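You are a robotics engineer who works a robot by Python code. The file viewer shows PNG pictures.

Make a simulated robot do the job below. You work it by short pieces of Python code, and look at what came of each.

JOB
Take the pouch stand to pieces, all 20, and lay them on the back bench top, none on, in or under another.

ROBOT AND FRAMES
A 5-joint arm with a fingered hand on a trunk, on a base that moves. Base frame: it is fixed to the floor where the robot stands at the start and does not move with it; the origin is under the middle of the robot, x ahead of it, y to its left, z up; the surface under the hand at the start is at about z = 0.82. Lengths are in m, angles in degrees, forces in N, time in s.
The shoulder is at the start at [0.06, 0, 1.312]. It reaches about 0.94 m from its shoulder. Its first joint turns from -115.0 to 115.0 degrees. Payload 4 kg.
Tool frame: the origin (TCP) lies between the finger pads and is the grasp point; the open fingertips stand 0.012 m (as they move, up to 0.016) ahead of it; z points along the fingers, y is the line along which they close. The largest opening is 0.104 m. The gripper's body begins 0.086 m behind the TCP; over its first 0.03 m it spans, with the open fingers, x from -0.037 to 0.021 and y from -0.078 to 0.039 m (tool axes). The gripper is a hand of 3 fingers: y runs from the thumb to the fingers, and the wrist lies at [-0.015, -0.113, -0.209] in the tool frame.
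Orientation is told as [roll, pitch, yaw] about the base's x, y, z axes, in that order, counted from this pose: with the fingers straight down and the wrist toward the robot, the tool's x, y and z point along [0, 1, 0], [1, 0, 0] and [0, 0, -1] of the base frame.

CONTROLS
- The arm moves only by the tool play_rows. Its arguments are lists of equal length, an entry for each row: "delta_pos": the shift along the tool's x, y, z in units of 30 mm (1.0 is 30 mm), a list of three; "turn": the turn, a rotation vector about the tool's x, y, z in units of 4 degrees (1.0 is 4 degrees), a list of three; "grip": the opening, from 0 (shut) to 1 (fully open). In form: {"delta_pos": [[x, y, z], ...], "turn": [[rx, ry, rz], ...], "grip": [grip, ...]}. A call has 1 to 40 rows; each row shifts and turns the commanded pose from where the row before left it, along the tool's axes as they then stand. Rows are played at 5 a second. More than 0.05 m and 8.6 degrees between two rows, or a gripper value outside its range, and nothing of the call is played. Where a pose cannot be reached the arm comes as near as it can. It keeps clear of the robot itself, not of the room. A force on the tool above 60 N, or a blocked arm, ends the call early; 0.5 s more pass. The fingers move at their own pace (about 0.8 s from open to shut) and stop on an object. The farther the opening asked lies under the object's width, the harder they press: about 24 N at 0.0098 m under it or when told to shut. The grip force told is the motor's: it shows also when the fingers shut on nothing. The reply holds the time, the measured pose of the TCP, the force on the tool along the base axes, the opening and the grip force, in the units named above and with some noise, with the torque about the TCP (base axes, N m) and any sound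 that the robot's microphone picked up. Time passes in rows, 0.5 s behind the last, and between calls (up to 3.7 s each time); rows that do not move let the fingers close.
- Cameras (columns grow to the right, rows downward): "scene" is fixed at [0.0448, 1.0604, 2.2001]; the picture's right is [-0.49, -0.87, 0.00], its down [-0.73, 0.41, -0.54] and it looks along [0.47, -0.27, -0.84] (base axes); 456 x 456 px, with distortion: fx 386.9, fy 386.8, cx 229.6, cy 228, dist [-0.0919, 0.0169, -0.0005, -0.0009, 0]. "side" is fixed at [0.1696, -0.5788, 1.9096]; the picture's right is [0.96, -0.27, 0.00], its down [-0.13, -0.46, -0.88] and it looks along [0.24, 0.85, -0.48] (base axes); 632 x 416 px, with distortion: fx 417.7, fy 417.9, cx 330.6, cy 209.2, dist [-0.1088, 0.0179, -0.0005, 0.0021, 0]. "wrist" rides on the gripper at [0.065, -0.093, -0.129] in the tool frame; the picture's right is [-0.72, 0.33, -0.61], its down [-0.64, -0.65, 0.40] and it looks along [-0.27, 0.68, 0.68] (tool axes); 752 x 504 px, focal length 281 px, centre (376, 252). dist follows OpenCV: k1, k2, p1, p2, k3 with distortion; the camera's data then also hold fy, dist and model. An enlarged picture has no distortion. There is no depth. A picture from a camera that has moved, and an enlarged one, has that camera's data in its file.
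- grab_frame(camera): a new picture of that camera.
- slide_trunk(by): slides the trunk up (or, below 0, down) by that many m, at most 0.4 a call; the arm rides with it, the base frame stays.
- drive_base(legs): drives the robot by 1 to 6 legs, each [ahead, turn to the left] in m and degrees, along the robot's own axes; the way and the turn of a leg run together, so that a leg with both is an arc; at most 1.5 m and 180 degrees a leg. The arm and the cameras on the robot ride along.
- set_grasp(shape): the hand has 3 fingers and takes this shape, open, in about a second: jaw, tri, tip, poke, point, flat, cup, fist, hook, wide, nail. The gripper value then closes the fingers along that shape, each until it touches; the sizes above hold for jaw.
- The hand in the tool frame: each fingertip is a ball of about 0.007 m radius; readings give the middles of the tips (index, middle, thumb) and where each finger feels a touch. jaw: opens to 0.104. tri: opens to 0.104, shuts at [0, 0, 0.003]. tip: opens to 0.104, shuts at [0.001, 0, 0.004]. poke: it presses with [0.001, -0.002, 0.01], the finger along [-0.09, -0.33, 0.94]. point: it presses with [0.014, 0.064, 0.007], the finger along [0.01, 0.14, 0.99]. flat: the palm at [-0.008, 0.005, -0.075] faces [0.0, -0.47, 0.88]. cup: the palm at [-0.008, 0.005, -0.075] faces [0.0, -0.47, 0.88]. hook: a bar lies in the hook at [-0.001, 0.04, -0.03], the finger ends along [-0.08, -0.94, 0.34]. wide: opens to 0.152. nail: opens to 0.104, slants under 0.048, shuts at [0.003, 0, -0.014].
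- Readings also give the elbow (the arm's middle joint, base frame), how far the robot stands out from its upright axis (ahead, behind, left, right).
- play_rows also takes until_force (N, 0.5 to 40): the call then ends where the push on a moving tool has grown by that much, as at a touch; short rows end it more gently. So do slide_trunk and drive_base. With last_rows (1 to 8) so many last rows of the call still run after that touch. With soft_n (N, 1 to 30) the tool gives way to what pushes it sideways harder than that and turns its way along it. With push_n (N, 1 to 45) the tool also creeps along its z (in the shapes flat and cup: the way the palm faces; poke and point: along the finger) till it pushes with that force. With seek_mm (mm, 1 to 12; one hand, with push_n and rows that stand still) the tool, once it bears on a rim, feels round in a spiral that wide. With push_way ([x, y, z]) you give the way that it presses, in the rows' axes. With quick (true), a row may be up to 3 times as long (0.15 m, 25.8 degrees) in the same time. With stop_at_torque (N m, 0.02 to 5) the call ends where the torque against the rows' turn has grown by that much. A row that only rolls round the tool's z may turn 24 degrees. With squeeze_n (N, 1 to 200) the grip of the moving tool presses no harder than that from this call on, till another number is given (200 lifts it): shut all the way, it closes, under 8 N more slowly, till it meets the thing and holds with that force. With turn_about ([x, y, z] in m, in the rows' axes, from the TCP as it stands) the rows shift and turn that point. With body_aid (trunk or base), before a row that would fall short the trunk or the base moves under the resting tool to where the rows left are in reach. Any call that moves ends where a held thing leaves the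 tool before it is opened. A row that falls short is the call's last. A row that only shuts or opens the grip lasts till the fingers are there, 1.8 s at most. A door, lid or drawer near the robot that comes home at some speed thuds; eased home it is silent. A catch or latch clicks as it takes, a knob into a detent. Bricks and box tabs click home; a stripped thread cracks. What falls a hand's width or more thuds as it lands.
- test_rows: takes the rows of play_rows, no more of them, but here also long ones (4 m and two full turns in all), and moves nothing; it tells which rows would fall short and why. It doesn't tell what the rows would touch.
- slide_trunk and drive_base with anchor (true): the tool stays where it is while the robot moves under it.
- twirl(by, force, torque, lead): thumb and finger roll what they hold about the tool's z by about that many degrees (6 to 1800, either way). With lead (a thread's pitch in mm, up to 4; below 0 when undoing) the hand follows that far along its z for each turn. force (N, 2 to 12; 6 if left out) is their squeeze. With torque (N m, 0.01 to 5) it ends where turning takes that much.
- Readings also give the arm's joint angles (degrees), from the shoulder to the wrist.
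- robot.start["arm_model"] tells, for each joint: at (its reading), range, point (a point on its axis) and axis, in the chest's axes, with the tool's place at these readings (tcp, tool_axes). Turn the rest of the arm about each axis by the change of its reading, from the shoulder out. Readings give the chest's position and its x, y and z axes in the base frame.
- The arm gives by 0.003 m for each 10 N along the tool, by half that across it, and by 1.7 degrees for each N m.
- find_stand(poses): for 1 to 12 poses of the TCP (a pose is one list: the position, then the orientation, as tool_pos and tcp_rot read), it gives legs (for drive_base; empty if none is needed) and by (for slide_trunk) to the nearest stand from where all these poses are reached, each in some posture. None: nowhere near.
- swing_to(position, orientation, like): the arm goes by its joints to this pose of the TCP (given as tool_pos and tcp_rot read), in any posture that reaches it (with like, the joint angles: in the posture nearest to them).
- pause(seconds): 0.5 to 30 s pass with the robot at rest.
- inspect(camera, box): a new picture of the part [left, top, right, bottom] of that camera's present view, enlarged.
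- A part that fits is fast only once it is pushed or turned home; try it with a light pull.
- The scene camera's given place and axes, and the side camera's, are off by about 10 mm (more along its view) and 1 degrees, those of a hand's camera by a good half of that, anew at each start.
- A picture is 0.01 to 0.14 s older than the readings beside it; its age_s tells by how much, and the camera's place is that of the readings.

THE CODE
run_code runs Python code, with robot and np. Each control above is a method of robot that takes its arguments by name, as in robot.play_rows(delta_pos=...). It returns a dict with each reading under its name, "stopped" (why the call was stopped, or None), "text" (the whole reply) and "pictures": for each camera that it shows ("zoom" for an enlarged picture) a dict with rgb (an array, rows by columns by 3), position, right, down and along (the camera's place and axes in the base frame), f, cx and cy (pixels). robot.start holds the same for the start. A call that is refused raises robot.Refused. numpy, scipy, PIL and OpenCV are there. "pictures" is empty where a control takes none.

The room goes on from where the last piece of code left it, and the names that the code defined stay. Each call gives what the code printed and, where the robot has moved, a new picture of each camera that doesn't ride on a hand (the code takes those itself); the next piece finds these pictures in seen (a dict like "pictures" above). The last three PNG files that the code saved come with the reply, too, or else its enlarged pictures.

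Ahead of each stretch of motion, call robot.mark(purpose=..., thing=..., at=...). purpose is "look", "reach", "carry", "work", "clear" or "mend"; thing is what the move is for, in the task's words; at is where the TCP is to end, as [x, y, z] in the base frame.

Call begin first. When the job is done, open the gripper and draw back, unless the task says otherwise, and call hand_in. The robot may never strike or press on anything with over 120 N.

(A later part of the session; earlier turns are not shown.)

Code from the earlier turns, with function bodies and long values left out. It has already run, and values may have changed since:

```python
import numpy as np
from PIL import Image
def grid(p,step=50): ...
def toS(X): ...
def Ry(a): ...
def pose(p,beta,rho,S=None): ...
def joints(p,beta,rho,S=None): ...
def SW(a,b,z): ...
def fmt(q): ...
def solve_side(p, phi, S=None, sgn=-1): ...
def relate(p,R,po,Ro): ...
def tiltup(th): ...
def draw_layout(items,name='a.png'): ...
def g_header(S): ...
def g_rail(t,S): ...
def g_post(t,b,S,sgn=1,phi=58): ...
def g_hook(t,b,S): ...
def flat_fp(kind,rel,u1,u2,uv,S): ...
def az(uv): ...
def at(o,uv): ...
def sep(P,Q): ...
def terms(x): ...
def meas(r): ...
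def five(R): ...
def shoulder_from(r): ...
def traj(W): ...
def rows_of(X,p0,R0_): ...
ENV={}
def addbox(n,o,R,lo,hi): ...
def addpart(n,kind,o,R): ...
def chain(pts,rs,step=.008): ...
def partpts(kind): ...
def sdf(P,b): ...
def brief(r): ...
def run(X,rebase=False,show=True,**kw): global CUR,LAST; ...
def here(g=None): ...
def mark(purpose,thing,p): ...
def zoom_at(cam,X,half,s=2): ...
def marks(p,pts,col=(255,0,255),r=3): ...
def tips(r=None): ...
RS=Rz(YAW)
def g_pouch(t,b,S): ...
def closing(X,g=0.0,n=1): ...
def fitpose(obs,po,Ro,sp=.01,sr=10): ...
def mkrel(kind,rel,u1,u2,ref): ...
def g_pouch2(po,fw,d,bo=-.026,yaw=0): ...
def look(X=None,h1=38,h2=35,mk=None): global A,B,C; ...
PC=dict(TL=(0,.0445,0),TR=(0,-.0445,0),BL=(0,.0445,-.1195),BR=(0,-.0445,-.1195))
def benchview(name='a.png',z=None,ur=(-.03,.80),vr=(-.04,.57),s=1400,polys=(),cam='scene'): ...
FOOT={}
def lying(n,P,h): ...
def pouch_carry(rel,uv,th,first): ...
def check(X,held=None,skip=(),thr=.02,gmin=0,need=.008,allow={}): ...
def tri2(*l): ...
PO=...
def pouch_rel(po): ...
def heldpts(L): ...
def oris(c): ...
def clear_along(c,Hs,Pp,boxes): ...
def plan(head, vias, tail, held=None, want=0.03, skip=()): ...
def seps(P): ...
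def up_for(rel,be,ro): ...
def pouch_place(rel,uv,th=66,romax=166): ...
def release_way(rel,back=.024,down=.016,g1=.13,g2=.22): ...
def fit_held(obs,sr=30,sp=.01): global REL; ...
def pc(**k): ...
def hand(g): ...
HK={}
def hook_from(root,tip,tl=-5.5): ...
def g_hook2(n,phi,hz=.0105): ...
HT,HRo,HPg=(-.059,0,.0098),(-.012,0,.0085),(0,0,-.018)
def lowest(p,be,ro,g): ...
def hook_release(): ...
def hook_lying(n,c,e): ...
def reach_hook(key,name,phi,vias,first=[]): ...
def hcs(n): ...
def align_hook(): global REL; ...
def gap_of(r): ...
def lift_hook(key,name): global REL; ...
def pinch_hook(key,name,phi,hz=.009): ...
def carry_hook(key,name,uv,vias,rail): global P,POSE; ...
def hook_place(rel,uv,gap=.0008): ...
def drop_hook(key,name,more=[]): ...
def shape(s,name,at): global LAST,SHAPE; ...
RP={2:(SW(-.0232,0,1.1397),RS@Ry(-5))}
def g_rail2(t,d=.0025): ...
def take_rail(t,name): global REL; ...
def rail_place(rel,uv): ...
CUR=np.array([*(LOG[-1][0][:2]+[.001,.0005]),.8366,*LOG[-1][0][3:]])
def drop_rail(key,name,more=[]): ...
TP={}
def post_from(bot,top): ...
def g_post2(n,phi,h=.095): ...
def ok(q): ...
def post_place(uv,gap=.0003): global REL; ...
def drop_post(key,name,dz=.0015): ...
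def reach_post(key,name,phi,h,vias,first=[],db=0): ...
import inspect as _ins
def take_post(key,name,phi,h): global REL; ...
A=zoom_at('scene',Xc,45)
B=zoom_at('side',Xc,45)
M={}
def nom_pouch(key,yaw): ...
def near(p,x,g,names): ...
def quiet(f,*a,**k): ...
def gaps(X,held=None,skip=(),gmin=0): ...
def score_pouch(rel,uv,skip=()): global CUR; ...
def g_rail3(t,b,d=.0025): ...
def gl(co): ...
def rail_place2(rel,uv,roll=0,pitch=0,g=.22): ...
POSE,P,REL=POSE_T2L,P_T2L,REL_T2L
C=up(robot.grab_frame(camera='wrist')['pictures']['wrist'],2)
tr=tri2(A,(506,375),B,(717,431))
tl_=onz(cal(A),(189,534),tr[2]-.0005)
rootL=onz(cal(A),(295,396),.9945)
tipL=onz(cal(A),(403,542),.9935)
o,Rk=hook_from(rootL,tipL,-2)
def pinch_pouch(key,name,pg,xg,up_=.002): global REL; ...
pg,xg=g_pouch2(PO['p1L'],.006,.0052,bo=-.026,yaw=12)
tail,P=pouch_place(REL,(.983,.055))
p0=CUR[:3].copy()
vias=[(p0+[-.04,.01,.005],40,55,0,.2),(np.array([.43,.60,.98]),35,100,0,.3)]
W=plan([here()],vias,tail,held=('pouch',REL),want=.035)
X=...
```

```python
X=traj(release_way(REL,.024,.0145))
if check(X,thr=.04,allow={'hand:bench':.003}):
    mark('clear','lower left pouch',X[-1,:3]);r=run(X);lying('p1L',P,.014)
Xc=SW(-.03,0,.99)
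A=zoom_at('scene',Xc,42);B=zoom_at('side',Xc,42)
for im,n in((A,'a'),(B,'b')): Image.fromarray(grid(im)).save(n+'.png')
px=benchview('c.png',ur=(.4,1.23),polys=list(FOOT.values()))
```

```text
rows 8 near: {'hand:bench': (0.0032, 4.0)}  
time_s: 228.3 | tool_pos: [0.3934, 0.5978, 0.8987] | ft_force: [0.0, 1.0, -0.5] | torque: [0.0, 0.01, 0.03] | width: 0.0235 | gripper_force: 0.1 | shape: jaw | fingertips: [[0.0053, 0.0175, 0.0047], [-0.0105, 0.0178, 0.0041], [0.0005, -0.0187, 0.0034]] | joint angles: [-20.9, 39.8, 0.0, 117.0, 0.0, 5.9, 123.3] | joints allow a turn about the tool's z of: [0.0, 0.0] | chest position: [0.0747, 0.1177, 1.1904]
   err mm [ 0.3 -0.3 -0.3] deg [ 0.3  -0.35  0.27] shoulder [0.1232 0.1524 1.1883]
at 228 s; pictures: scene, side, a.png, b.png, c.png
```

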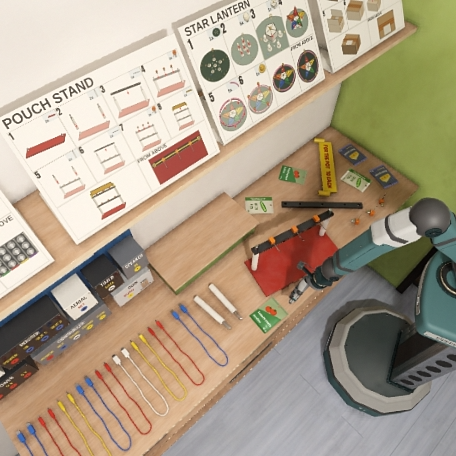

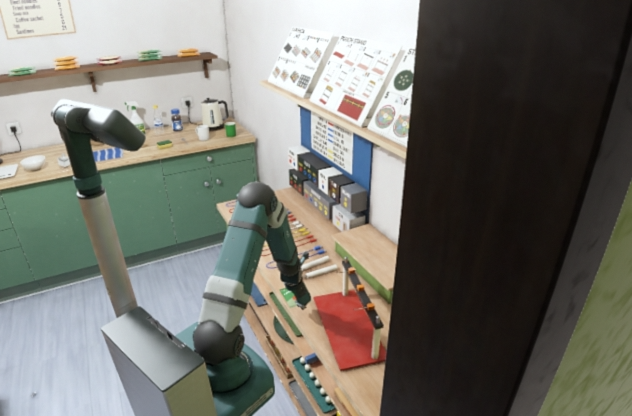

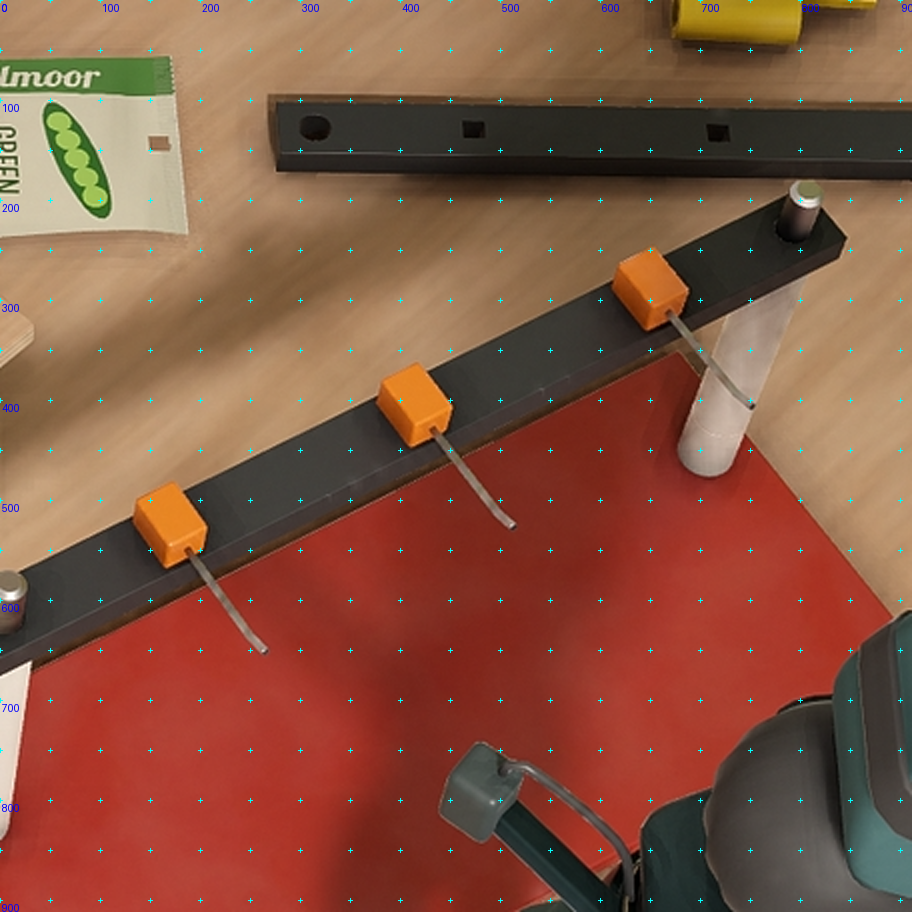

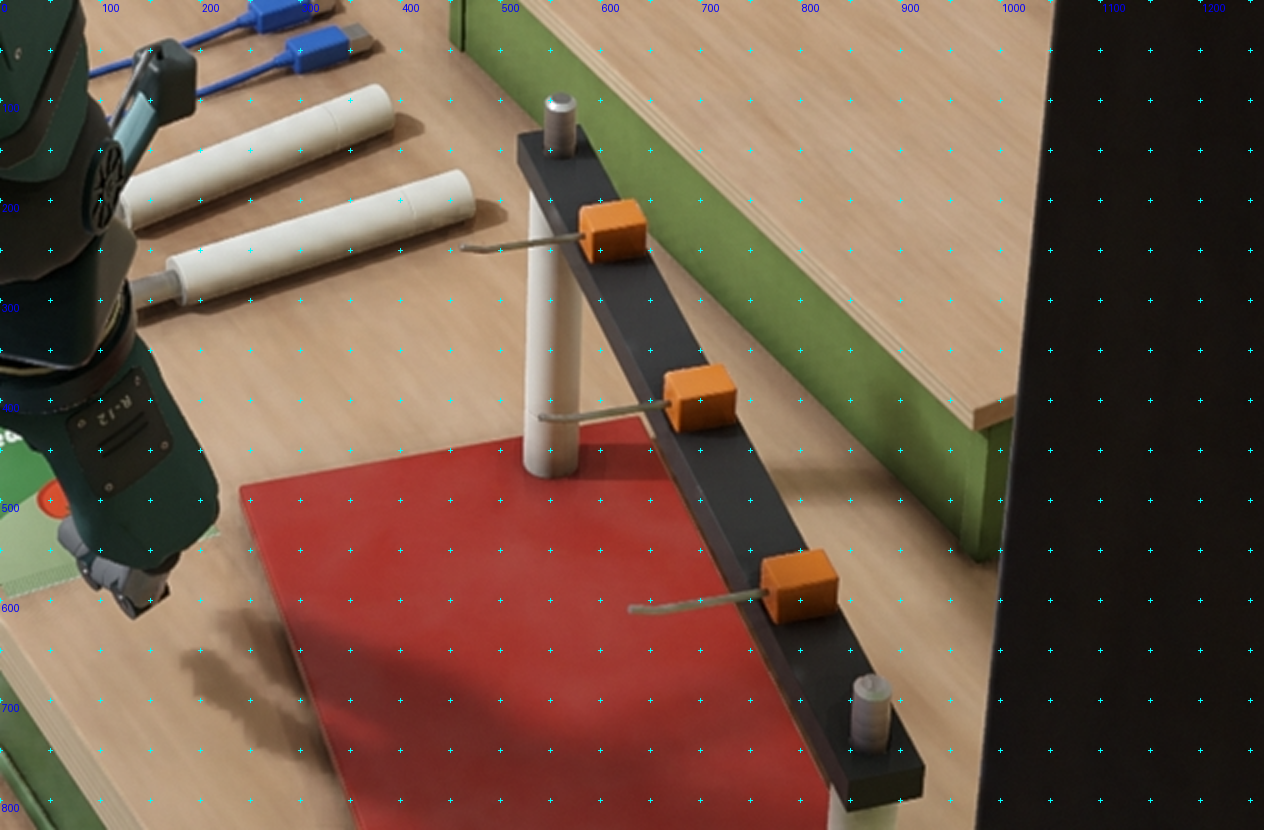

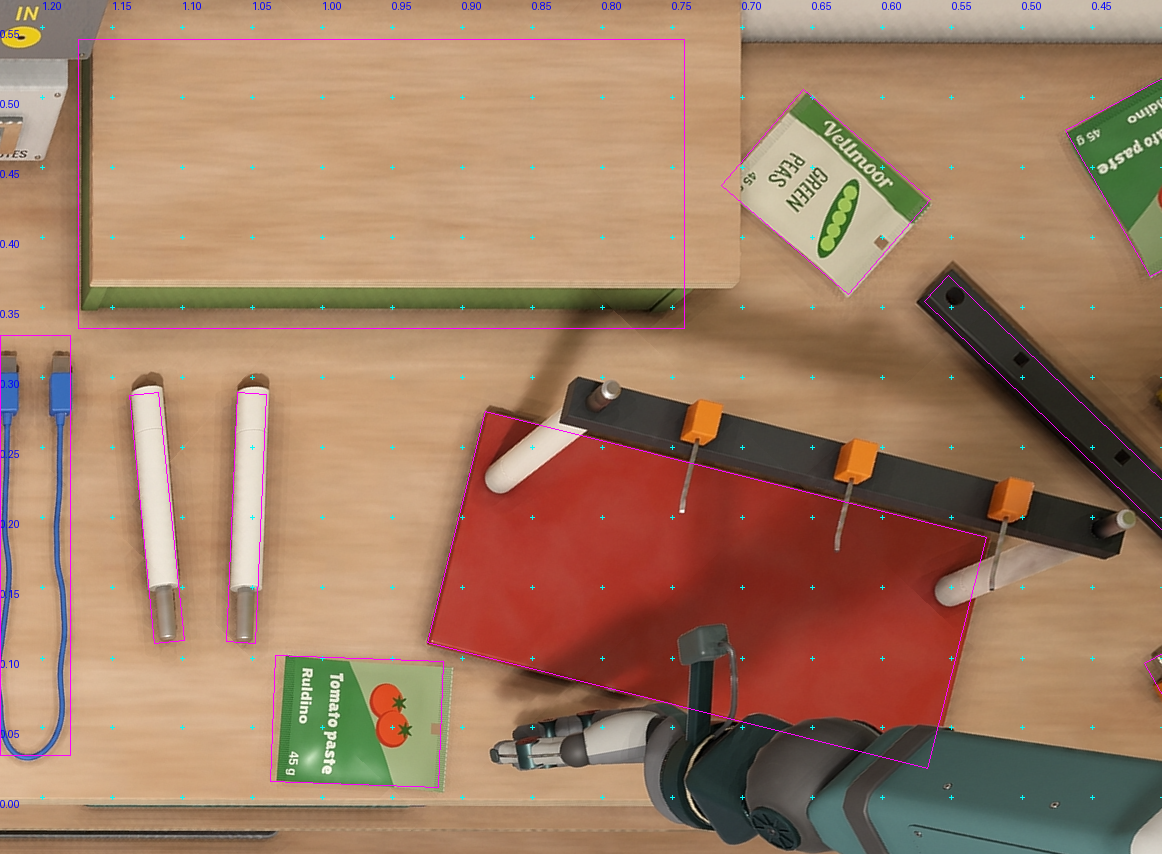

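```python
lying('p1L',[px(285,657),px(453,663),px(447,791),px(280,784)],.014)
for k,a,b in [('Ltip',(264,651),(463,248)),('Mtip',(513,526),(540,417)),('Rtip',(752,407),(631,609)),('Lroot',(189,551),(583,237)),('Mroot',(433,431),(668,404)),('Rroot',(669,314),(766,593)),('pinL',(9,582),(561,99)),('pinR',(806,191),(872,683))]:
    print(k,end=' ');M[k]=tri2(A,a,B,b)
for k,n in(('h1L','L'),('h1M','M'),('h1R','R')):
    o,Rk=hook_from(M[n+'root'],M[n+'tip'],0);HK[k]=(o,Rk);addpart(k,'hook',*HK[k]);print(k,toS(o),np.degrees(np.arctan2(Rk[1,0],Rk[0,0])))
TP['T1L']=post_from(SW(0,.1668,.831),M['pinL']);TP['T1R']=post_from(SW(0,-.1627,.831),M['pinR'])
for k in('T1L','T1R'): addpart(k,'post',*TP[k])
mk=np.array([HK[k][0]+HK[k][1]@[x,y,.015] for k in('h1L','h1M','h1R') for x in(-.0115,.0115) for y in(-.0075,.0075)])
for im,n in((A,'a'),(B,'b')): Image.fromarray(marks(im,mk)['rgb'] if isinstance(marks(im,mk),dict) else marks(im,mk)).save(n+'.png')
```

```text
Ltip [-0.0637  0.1005  0.9976] [0.0001, 0.0001]
Mtip [-0.0645  0.0005  0.9981] [0.0002, 0.0002]
Rtip [-0.0643 -0.0994  0.9975] [0.0001, 0.0001]
Lroot [-0.0174  0.1003  0.9937] [0.0002, 0.0002]
Mroot [-0.0176  0.0008  0.9936] [0.0001, 0.0001]
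Rroot [-0.0174 -0.0993  0.9934] [0.0001, 0.0001]
pinL [-0.0059  0.1655  1.0098] [0.0, 0.0]
pinR [-0.0057 -0.1635  1.0092] [0.0003, 0.0003]
h1L [-0.0052  0.1002  0.9852] -1.0510418840133948
h1M [-0.0055  0.0008  0.9851] -0.45492138299924584
h1R [-0.0052 -0.0992  0.9849] -0.5939920918541167
at 228 s; pictures: a.png, b.png
```

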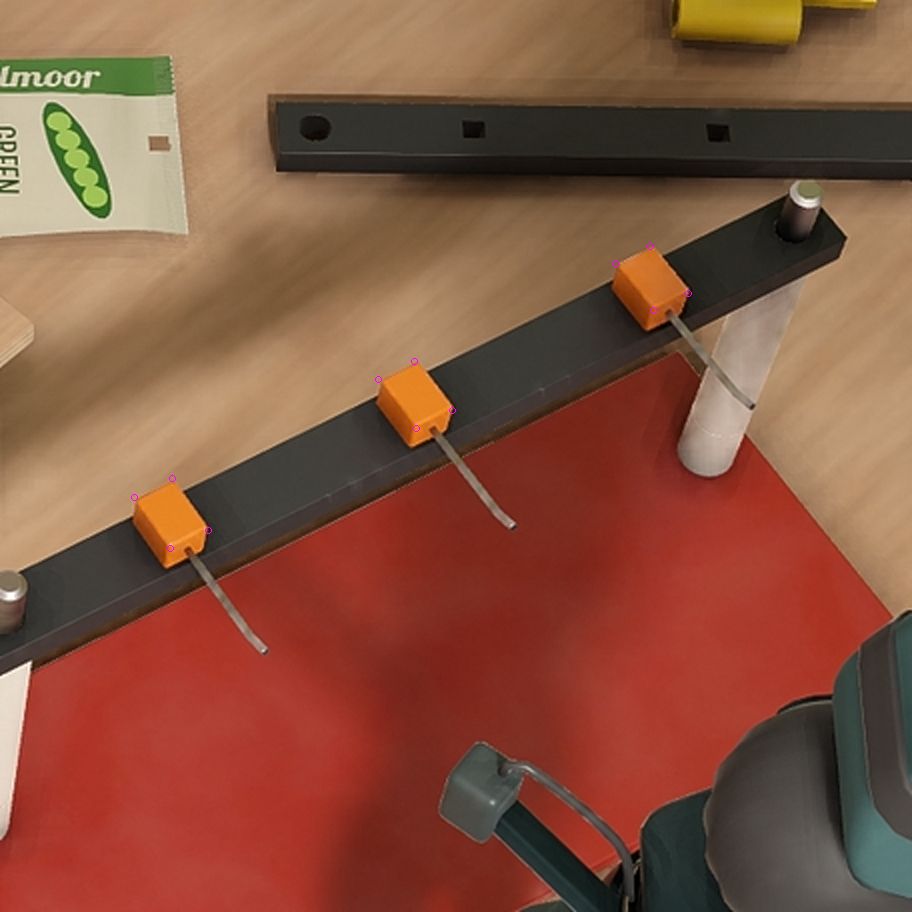

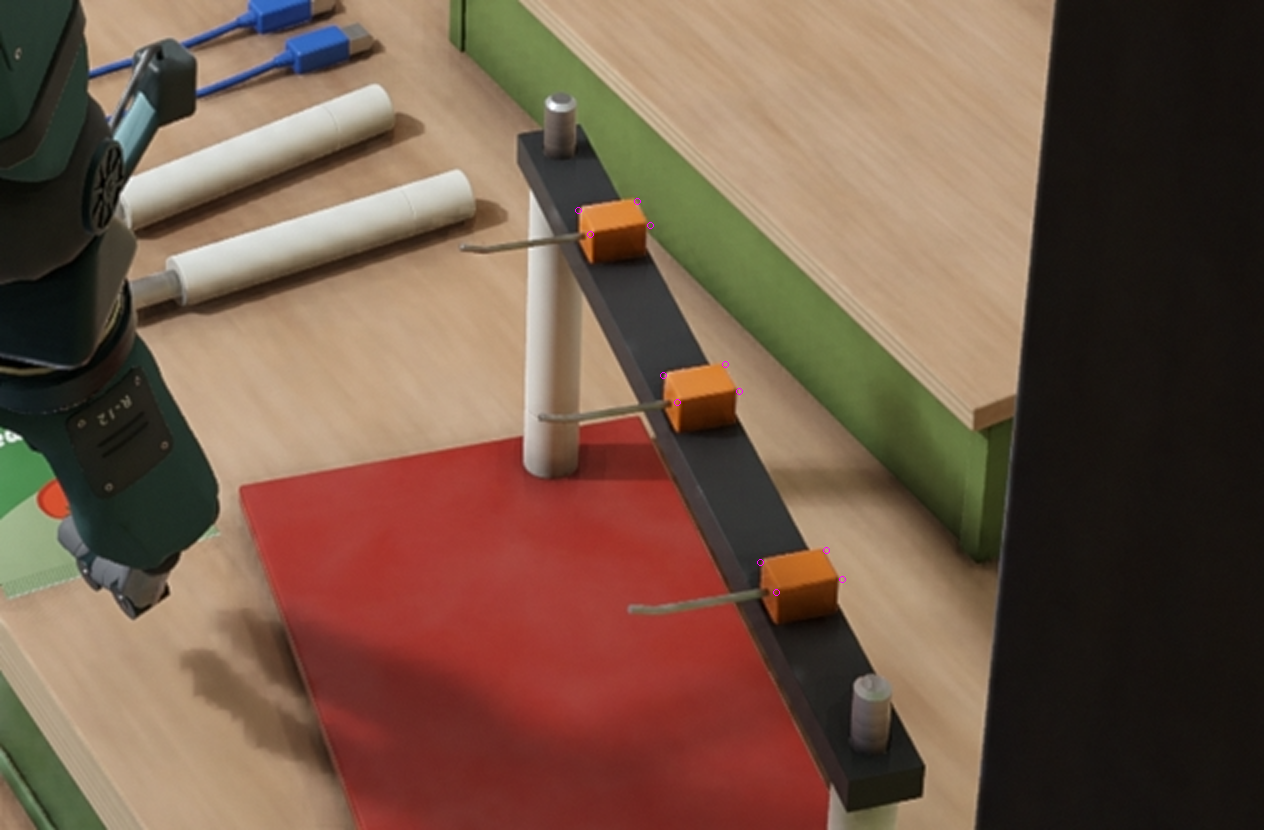

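```python
for k in('h1L','h1M','h1R'): HK[k]=(HK[k][0]-RS[:,0]*.0006+[0,0,.0003],HK[k][1]@Ry(-1));addpart(k,'hook',*HK[k])
RP[1]=(SW(-.0055,.001,.9854),RS@Ry(-1.5));addpart('R1','rail',*RP[1])
def lift_hook(key,name):
    global REL
    REL=relate(CUR[:3],pose(CUR[:3],*CUR[3:5])[0],*HK[key]);ENV.pop(key)
    e=CUR[:3]+Ry(-1.5)[:,2]*.024
    mark('work',name+': lift it out of the rail',e);r=run(traj([here(),(e,CUR[3],CUR[4],0,.05)]),until_force=4);align_hook()
    return r['stopped'] is None and .012<gap_of(r)<.021
SHAPE='tip'
for key,phi in(('h1R',62),('h1M',60),('h1L',57)):
    pg,xg=g_hook2(key,phi,.009);rel=relate(pg,pose(pg,*xg)[0],*HK[key]);print(key,pg,xg,fmt(joints(pg,*xg)[0]),{k:v for k,v in gaps(np.array([[*pg,*xg,.3]])).items() if v<.03})
    for uv in[(.47,.05),(.30,.19),(.14,.04),(.51,.42),(.55,.49),(.50,.51),(.45,.335),(.70,.31),(.77,.30),(.84,.31),(.80,.035),(.72,.025),(1.1,.05),(.27,.48)]:
        tl,Ph,_=quiet(hook_place,rel,uv);g=gaps(np.array([[*w[0],w[1],w[2],.3] for w in tl]),('hook',rel),skip=('bench',key))
        print('  ',uv,round(tl[1][1]),round(tl[1][2]),{k:v for k,v in g.items() if v<.025},{k:v for k,v in seps(Ph).items() if v<.03})
SHAPE='jaw'
```

```text
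h1R [0.5877 0.3677 0.9958] [ 67.9732 -72.2504] [  7  33 139 -60 -72] {'hand:T1R': 0.028, 'hand:h1R': 0.007, 'hand:R1': 0.002}
   (0.47, 0.05) 36 53 {} {}
   (0.3, 0.19) 36 53 {'hand:p2M': 0.013, 'hand:R2': 0.015} {'H': 0.024}
   (0.14, 0.04) 36 53 {} {'p1R': 0.027}
   (0.51, 0.42) 36 53 {'hand:p2L': 0.019} {'p1M': 0.024}
Traceback (most recent call last):
  File "code97", line 13, in <module>
    tl,Ph,_=quiet(hook_place,rel,uv);g=gaps(np.array([[*w[0],w[1],w[2],.3] for w in tl]),('hook',rel),skip=('bench',key))
                                       ~~~~^^^^^^^^^^^^^^^^^^^^^^^^^^^^^^^^^^^^^^^^^^^^^^^^^^^^^^^^^^^^^^^^^^^^^^^^^^^^^^
  File "code75", line 10, in gaps
    H=hand(max(x[5],gmin));H[:,:3]=H[:,:3]@R.T+x[:3];H=np.vstack([H,chain([x[:3]+R@WT,E,SH],[.05,.065,.065])]);sets=[('hand',H)]
                                                                    ~~~~~^^^^^^^^^^^^^^^^^^^^^^^^^^^^^^^^^^^
  File "code18", line 46, in chain
    a,b=np.array(a,float),np.array(b,float);n=max(2,int(np.linalg.norm(b-a)/max(step,min(ra,rb)*.6))+2)
                                                    ~~~^^^^^^^^^^^^^^^^^^^^^^^^^^^^^^^^^^^^^^^^^^^^^
ValueError: cannot convert float NaN to integer
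at 228 s; pictures: none, as the robot has not moved
```

```python
SHAPE='tip'
try:
  for key,phi in(('h1R',62),('h1M',60),('h1L',57)):
    pg,xg=g_hook2(key,phi,.009);rel=relate(pg,pose(pg,*xg)[0],*HK[key]);print(key,pg,xg,fmt(joints(pg,*xg)[0]),{k:v for k,v in gaps(np.array([[*pg,*xg,.3]])).items() if v<.03})
    for uv in[(.47,.05),(.30,.19),(.14,.04),(.51,.42),(.53,.44),(.45,.335),(.70,.31),(.77,.30),(.84,.31),(.80,.035),(.72,.025),(1.1,.05)]:
        tl,Ph,_=quiet(hook_place,rel,uv)
        if not all(ok(joints(*w[:3])[0]) for w in tl): print('  ',uv,'reach',joints(*tl[1][:3])[0]);continue
        g=gaps(np.array([[*w[0],w[1],w[2],.3] for w in tl]),('hook',rel),skip=('bench',key))
        print('  ',uv,round(tl[1][1]),round(tl[1][2]),{k:v for k,v in g.items() if v<.025},{k:v for k,v in seps(Ph).items() if v<.03})
finally: SHAPE='jaw'
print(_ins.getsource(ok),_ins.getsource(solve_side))
```

```text
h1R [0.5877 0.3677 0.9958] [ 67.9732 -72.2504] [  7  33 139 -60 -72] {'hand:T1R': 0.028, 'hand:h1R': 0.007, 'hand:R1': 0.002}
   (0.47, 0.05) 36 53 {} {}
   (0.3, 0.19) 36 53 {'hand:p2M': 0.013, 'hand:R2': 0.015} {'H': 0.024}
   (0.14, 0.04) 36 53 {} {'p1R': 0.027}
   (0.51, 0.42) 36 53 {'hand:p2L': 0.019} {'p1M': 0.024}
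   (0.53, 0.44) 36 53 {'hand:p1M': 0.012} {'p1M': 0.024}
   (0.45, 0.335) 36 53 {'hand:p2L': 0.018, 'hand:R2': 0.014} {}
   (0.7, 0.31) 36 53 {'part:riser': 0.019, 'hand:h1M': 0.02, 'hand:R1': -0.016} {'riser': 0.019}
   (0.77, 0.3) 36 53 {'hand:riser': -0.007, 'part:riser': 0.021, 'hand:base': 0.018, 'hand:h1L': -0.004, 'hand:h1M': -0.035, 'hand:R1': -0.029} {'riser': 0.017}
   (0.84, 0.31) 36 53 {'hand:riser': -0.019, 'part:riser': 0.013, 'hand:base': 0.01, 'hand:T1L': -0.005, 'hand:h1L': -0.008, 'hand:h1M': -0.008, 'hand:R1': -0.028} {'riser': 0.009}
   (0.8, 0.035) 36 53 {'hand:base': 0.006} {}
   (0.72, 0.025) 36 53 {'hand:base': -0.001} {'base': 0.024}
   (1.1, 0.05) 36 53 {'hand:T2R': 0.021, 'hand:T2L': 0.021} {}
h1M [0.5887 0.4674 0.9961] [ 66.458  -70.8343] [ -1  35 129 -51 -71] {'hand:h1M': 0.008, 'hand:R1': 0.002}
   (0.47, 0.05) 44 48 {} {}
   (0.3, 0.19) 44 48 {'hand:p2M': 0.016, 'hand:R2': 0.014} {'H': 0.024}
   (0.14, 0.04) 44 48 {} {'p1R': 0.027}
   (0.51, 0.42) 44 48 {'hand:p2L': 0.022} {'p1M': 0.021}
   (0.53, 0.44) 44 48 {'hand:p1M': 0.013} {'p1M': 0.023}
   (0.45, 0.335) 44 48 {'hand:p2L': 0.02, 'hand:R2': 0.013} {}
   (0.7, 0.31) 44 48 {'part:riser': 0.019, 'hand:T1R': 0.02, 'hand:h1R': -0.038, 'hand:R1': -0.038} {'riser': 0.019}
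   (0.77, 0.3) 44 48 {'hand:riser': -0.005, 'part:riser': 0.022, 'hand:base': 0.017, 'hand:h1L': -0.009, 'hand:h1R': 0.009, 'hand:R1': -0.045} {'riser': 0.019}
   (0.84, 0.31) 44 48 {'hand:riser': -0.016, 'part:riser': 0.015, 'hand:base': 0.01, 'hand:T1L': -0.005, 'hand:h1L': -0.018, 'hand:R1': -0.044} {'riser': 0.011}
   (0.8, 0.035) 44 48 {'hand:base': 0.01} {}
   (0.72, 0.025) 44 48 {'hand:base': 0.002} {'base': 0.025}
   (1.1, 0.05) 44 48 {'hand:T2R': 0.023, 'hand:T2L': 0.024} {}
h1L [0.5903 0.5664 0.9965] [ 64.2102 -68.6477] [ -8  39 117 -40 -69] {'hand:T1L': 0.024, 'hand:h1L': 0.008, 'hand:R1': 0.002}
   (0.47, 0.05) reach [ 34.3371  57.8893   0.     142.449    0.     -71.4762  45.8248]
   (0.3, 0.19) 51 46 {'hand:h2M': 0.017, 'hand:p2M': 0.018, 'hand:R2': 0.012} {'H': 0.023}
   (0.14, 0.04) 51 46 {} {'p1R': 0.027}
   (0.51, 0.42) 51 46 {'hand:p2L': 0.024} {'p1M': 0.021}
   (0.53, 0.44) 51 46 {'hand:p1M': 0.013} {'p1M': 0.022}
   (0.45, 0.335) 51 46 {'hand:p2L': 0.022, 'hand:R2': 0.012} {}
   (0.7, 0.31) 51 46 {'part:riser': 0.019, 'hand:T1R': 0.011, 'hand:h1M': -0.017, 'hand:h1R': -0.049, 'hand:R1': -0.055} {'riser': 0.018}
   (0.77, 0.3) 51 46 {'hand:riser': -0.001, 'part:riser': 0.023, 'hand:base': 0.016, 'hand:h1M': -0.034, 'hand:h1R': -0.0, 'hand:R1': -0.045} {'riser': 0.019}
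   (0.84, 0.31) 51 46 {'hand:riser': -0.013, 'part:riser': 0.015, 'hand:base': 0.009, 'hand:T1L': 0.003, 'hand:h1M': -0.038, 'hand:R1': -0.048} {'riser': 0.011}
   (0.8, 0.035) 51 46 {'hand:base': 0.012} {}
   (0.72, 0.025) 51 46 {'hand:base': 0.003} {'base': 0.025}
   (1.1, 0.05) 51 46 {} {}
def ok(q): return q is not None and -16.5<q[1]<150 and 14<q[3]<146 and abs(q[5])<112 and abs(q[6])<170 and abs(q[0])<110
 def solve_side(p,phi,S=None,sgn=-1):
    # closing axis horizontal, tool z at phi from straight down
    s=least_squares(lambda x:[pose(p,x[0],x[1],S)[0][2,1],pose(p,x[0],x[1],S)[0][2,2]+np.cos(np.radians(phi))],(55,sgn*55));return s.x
at 228 s; pictures: none, as the robot has not moved
```

```python
ENV0={k:list(v) for k,v in ENV.items()};FOOT0=dict(FOOT);REL0=REL
try:
    SHAPE='tip'
    for nm,key,phi,uv in(('x47','h1R',62,(.47,.05)),('x14','h1M',60,(.14,.04)),('x80','h1M',60,(.80,.035)),('x110','h1L',57,(1.1,.05)),('x51','h1M',60,(.51,.425))):
        pg,xg=g_hook2(key,phi,.009);rel=relate(pg,pose(pg,*xg)[0],*HK[key]);tl,Ph,po_=quiet(hook_place,rel,uv);addpart(nm,'hook',*po_);FOOT[nm]=Ph
    SHAPE='jaw'
    for k in('h1R','h1M','h1L'): ENV.pop(k)
    pgR,xgR=g_rail3(1,0);relR=relate(pgR,pose(pgR,*xgR)[0],*RP[1]);ENV.pop('R1')
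    for uv,roll in(((.48,.195),16),((.485,.2),14),((.49,.2),18),((.49,.205),18)):
        tl,PR,po_,hh=rail_place2(relR,uv,roll);print({k:v for k,v in gaps(traj(tl),('rail',relR),skip=('bench',),gmin=.33).items() if v<.035})
    for key,phis,uvs in(('T1L',(52,),((1.0,.22),(1.005,.22))),('T1R',(52,46,40),((.95,.22),(.955,.225)))):
        ENV.pop(key)
        for phi in phis:
            pg,xg=g_post2(key,phi,.095);print(key,phi,xg,fmt(joints(pg,*xg)[0]))
            for uv in uvs:
                REL=relate(pg,pose(pg,*xg)[0],*TP[key]);tl,Pq,po_=post_place(uv);print({k:v for k,v in gaps(traj(tl),('post',REL),skip=('bench',),gmin=.28).items() if v<.035})
        addpart(key,'post',*po_);FOOT[key]=Pq
finally:
    SHAPE='jaw';ENV.clear();ENV.update(ENV0);FOOT.clear();FOOT.update(FOOT0);REL=REL0
```

```text
place [0.6538 0.2403 0.8349] 59 32 rail gap 0.0019 middle over bench 0.0048 [[0.338, 0.085], [0.637, 0.281], [0.624, 0.302], [0.325, 0.106]] {'h2M': 0.015, 'h2L': 0.018, 'base': 0.019, 'R2': 0.01, 'p1M': 0.049}
{'hand:base': 0.022, 'part:base': 0.017, 'part:h2M': 0.018, 'part:h2L': 0.022, 'hand:R2': 0.015, 'part:R2': 0.007, 'hand:T1R': 0.03, 'hand:x47': 0.007}
place [0.6576 0.2463 0.8343] 57 33 rail gap 0.0016 middle over bench 0.0042 [[0.343, 0.091], [0.642, 0.287], [0.629, 0.307], [0.329, 0.111]] {'h2M': 0.022, 'h2L': 0.019, 'base': 0.02, 'R2': 0.01, 'p1M': 0.047}
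{'hand:base': 0.016, 'part:base': 0.018, 'part:h2M': 0.025, 'part:h2L': 0.023, 'hand:R2': 0.014, 'part:R2': 0.007, 'hand:T1R': 0.022, 'hand:x47': 0.012}
place [0.6562 0.2512 0.8355] 61 31 rail gap 0.0022 middle over bench 0.0054 [[0.345, 0.095], [0.65, 0.282], [0.637, 0.302], [0.332, 0.115]] {'h2M': 0.026, 'h2L': 0.02, 'base': 0.017, 'R2': 0.009, 'p1M': 0.056}
{'hand:base': 0.012, 'part:base': 0.015, 'part:h2M': 0.029, 'part:h2L': 0.024, 'hand:R2': 0.019, 'part:R2': 0.005, 'hand:T1R': 0.032, 'hand:x47': 0.004}
place [0.6611 0.2524 0.8355] 61 31 rail gap 0.0022 middle over bench 0.0054 [[0.345, 0.1], [0.65, 0.287], [0.637, 0.307], [0.332, 0.12]] {'h2M': 0.029, 'h2L': 0.025, 'base': 0.021, 'R2': 0.005, 'p1M': 0.052}
{'hand:base': 0.011, 'part:base': 0.019, 'part:h2M': 0.031, 'part:h2L': 0.028, 'hand:R2': 0.017, 'part:R2': 0.001, 'hand:T1R': 0.027, 'hand:x47': 0.006}
T1L 52 [62.2112 63.7033] [ -6  55 104 -40  64]
place [0.5497 0.7509 0.8343] 50 -51 tilt 1.5 [-20  70  73 -13 -51] finger gap 0.001 [[0.975, 0.306], [0.996, 0.31], [1.025, 0.134], [1.004, 0.13]] {'riser': 0.025, 'T2L': 0.022, 'p1L': 0.03}
{'part:riser': 0.025, 'hand:T2L': 0.002, 'part:T2L': 0.028, 'part:p1L': 0.031}
place [0.5485 0.7557 0.8343] 50 -51 tilt 1.5 [-21  70  72 -12 -51] finger gap 0.001 [[0.981, 0.306], [1.002, 0.31], [1.029, 0.134], [1.008, 0.13]] {'riser': 0.025, 'T2L': 0.017, 'p1L': 0.03}
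{'part:riser': 0.025, 'hand:T2L': -0.001, 'part:T2L': 0.024, 'part:p1L': 0.03}
T1R 52 [62.3747 64.5983] [ 22  47 138 -67  65]
place [0.5613 0.7027 0.8343] 50 -51 tilt 1.5 [-17  66  82 -18 -51] finger gap 0.001 [[0.921, 0.305], [0.942, 0.309], [0.979, 0.135], [0.958, 0.131]] {'base': 0.037, 'riser': 0.026, 'p1L': 0.032, 'T1L': 0.028}
{'part:riser': 0.026, 'hand:base': 0.021, 'part:p1L': 0.033, 'hand:T1L': 0.002, 'part:T1L': 0.03}
place [0.565  0.7087 0.8343] 50 -51 tilt 1.5 [-17  67  80 -17 -51] finger gap 0.001 [[0.926, 0.31], [0.947, 0.314], [0.984, 0.14], [0.963, 0.136]] {'base': 0.043, 'riser': 0.021, 'p1L': 0.037, 'T1L': 0.023}
{'part:riser': 0.021, 'hand:base': 0.026, 'hand:T2L': 0.033, 'hand:T1L': -0.002, 'part:T1L': 0.024}
T1R 46 [58.1301 59.605 ] [ 22  43 137 -59  60]
place [0.5612 0.7021 0.8344] 54 -56 tilt 1.75 [-18  67  84 -25 -56] finger gap 0.0009 [[0.927, 0.306], [0.947, 0.31], [0.973, 0.134], [0.953, 0.13]] {'base': 0.032, 'riser': 0.025, 'p1L': 0.032, 'T1L': 0.033}
{'part:riser': 0.025, 'hand:base': 0.019, 'part:p1L': 0.032, 'hand:T1L': 0.003, 'part:T1L': 0.033}
place [0.5649 0.7082 0.8344] 54 -56 tilt 1.75 [-18  67  82 -23 -56] finger gap 0.0009 [[0.932, 0.311], [0.952, 0.315], [0.978, 0.139], [0.958, 0.135]] {'base': 0.038, 'riser': 0.02, 'p1L': 0.037, 'T1L': 0.027}
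{'part:riser': 0.02, 'hand:base': 0.025, 'hand:T2L': 0.033, 'hand:T1L': -0.001, 'part:T1L': 0.027}
T1R 40 [54.1056 54.1044] [ 22  40 137 -51  54]
place [0.5611 0.7016 0.8345] 58 -62 tilt 2.0 [-18  67  86 -31 -62] finger gap 0.0009 [[0.931, 0.308], [0.952, 0.31], [0.969, 0.132], [0.948, 0.13]] {'base': 0.027, 'riser': 0.025, 'p1L': 0.032, 'T1L': 0.028}
{'part:riser': 0.025, 'hand:base': 0.017, 'part:base': 0.033, 'hand:p1L': 0.031, 'part:p1L': 0.032, 'hand:x80': 0.031, 'hand:T1L': 0.003, 'part:T1L': 0.029}
place [0.5648 0.7077 0.8345] 58 -62 tilt 2.0 [-18  68  84 -30 -62] finger gap 0.0009 [[0.936, 0.313], [0.957, 0.315], [0.974, 0.137], [0.953, 0.135]] {'base': 0.033, 'riser': 0.02, 'p1L': 0.037, 'T1L': 0.023}
{'part:riser': 0.02, 'hand:base': 0.023, 'hand:T2L': 0.034, 'hand:p1L': 0.028, 'hand:T1L': -0.001, 'part:T1L': 0.023}
at 228 s; pictures: none, as the robot has not moved
```

```python
pg,xg=g_hook2('h1L',57,.009)
if shape('tip','lower left hook',pg):
    print(reach_hook('h1L','lower left hook',57,[(np.array([.43,.59,.96]),25,75,.75,.3),(np.array([.49,.58,1.02]),42,10,.55,.3),(np.array([.55,.575,1.05]),55,-42,.4,.3)]))
    look(pg,30,28,np.array([HK['h1L'][0]+HK['h1L'][1]@[x,y,.015] for x in(-.0115,.0115) for y in(-.0075,.0075)]))
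else: SHAPE='jaw'
```

```text
rows 0 near: {}  
[[0.0006, 0.0583, 0.0019], [-0.0093, -0.0051, -0.0429], [0.0003, -0.0583, 0.0021]] None
vias [([0.439, 0.596, 0.953], 32, 59), ([0.467, 0.593, 0.982], 40, 25), ([0.548, 0.567, 1.028], 56, -43)]
rows 29 near: {'hand:h1L': (0.017, 29.0)}  
time_s: 235.5 | tool_pos: [0.5781, 0.5644, 1.0213] | ft_force: [-0.3, 1.2, 0.2] | torque: [-0.01, 0.0, 0.03] | width: 0.037 | gripper_force: 0.0 | shape: tip | fingertips: [[-0.0002, 0.0247, 0.0046], [-0.0087, -0.0038, -0.0466], [0.0001, -0.0254, 0.0028]] | joint angles: [-9.2, 34.3, 0.0, 119.5, 0.0, -38.2, -68.6] | joints allow a turn about the tool's z of: [0.0, 0.0] | chest position: [0.0747, 0.1175, 1.1905]
   err mm [-0.5 -1.5  1.2] deg [ 0.1  -0.09 -0.08] shoulder [0.1235 0.1525 1.1897]
True
at 236 s; pictures: scene, side, a.png, b.png, c.png
```

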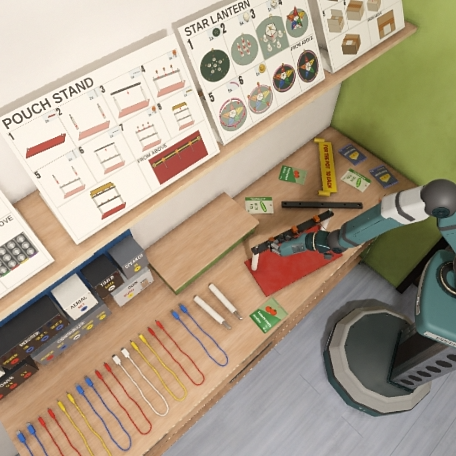

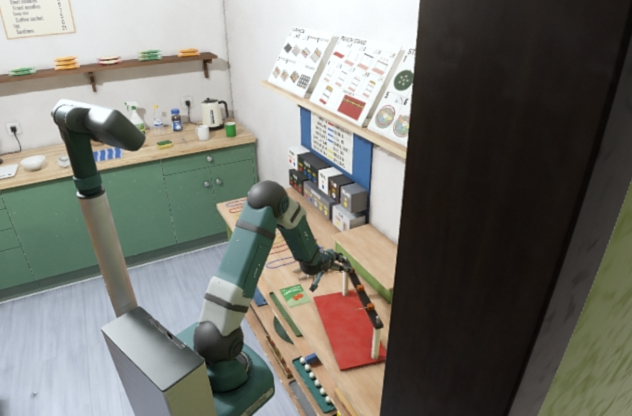

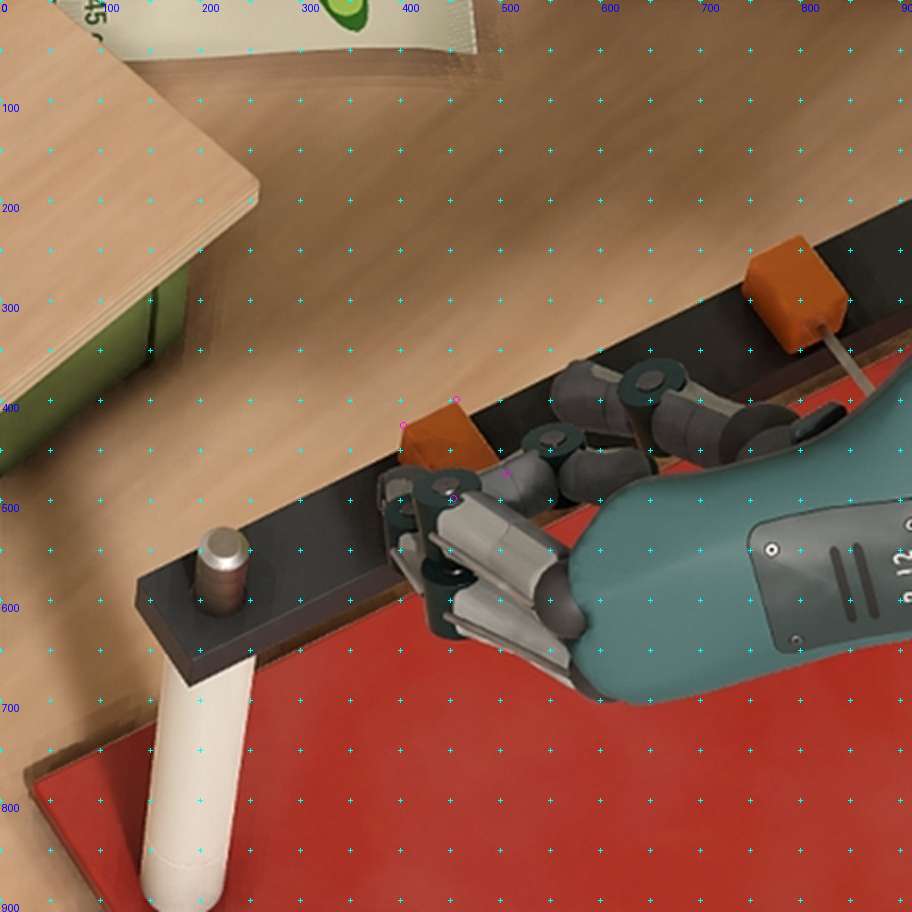

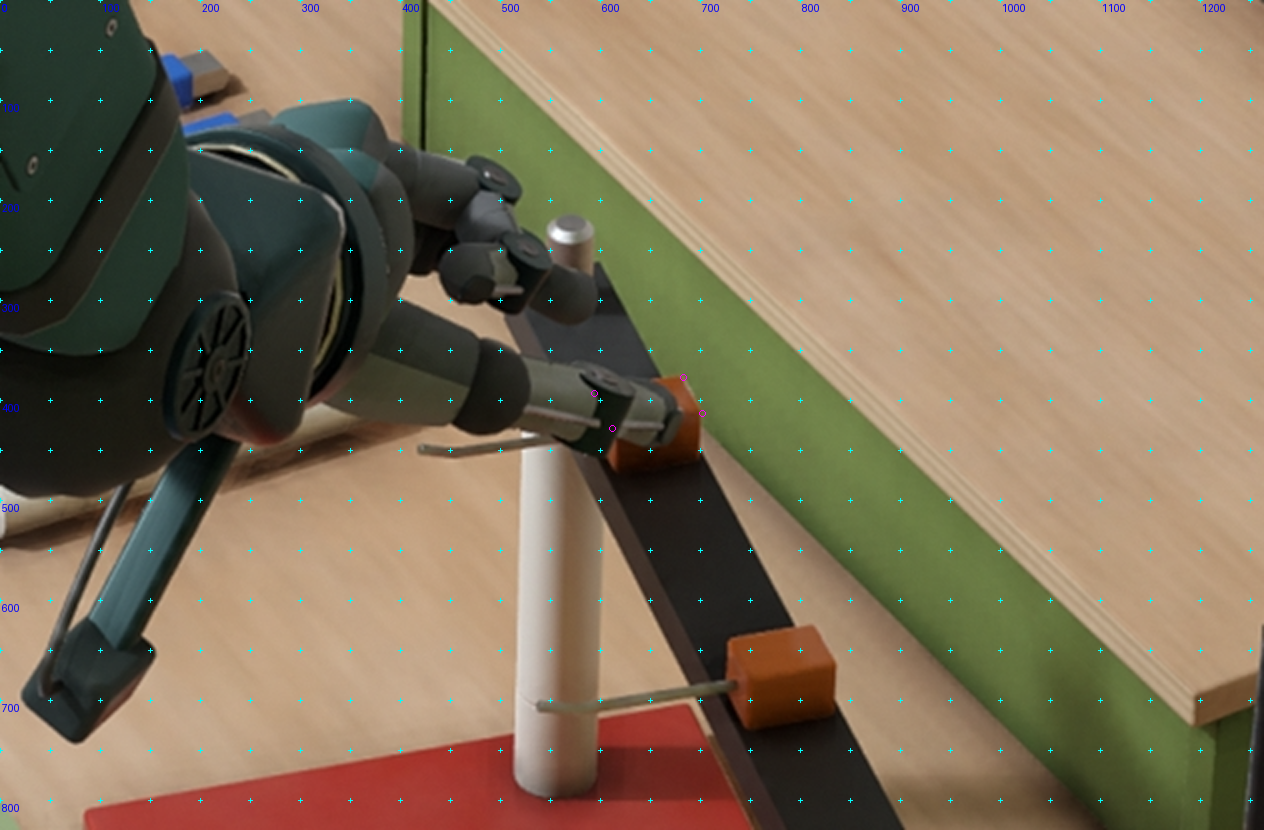

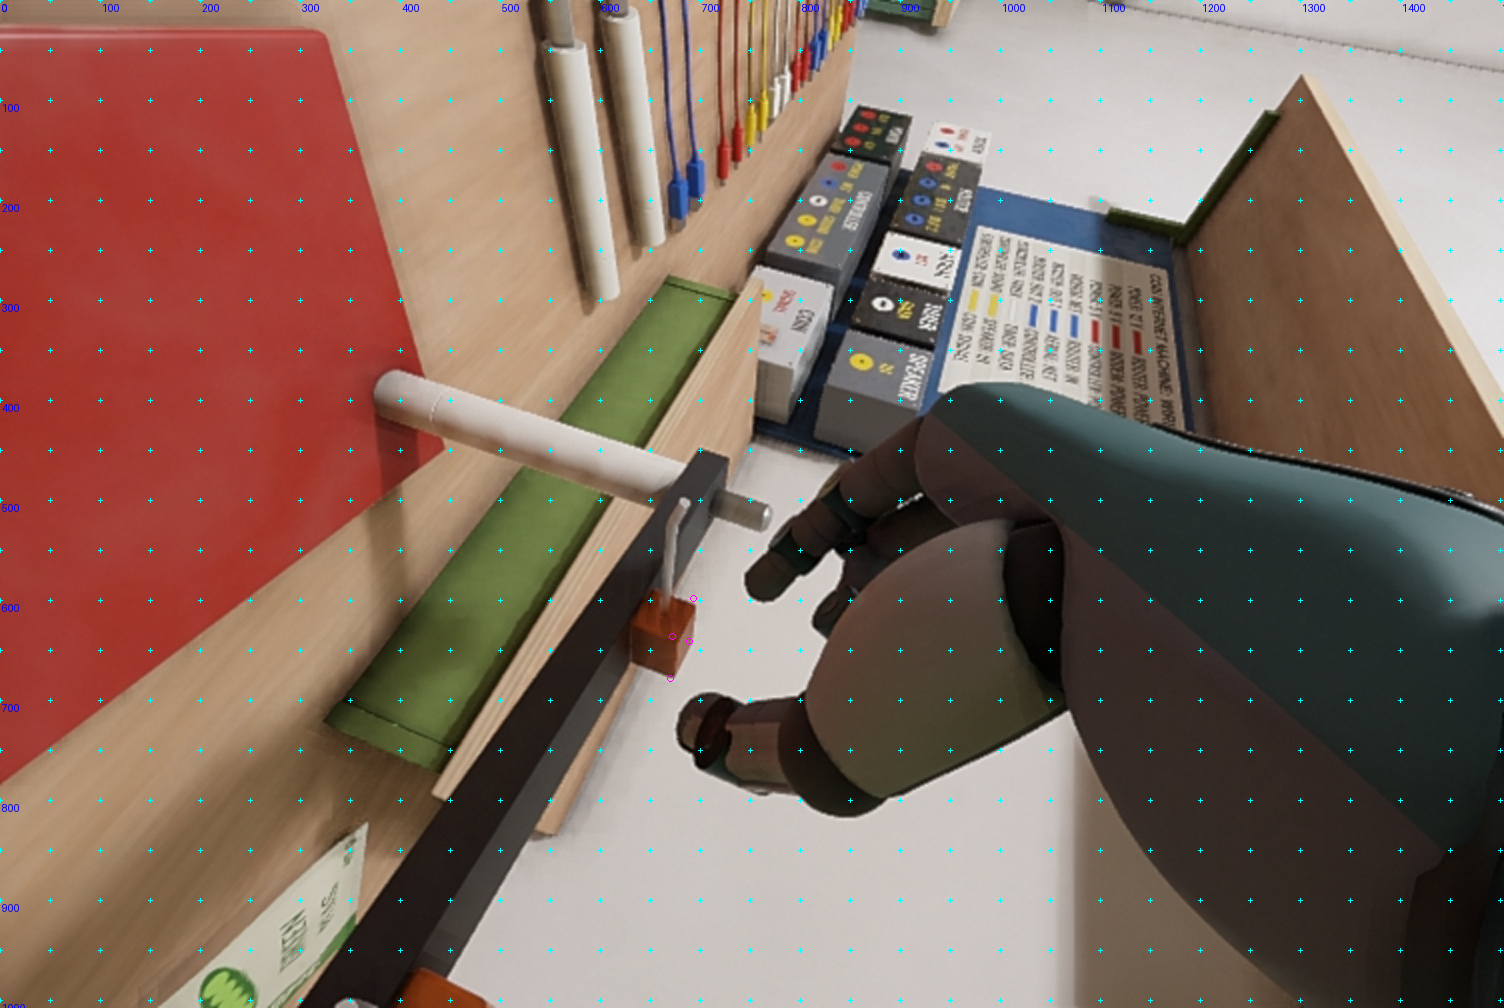

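```python
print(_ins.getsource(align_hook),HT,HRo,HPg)
print(pinch_hook('h1L','lower left hook',57))
look(None,30,28,heldpts([HT,HRo,HPg]))
```

```text
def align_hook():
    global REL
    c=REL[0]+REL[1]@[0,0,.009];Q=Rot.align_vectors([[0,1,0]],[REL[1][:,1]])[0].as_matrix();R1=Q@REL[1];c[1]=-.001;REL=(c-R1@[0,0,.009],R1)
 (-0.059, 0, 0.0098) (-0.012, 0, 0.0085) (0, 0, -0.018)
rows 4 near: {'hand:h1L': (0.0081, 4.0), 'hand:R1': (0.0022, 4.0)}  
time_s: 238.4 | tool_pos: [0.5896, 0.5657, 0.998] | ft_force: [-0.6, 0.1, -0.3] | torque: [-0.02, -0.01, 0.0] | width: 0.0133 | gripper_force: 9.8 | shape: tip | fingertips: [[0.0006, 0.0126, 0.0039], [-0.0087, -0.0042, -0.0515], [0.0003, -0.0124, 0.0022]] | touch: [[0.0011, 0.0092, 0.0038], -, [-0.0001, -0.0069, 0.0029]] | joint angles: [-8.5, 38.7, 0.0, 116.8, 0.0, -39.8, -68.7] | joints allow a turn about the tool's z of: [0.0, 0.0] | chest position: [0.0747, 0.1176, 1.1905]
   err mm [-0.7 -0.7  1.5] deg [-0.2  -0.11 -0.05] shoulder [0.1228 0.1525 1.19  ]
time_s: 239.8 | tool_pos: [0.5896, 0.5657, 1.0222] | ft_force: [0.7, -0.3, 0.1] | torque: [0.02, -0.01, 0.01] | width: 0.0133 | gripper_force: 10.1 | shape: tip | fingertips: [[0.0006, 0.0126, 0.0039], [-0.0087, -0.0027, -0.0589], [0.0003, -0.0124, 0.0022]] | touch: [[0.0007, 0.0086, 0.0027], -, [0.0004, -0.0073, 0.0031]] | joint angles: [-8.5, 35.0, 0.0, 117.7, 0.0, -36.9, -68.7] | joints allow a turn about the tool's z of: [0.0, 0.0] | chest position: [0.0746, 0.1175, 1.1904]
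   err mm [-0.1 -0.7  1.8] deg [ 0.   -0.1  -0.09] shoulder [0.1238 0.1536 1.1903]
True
at 240 s; pictures: scene, side, a.png, b.png, c.png
```

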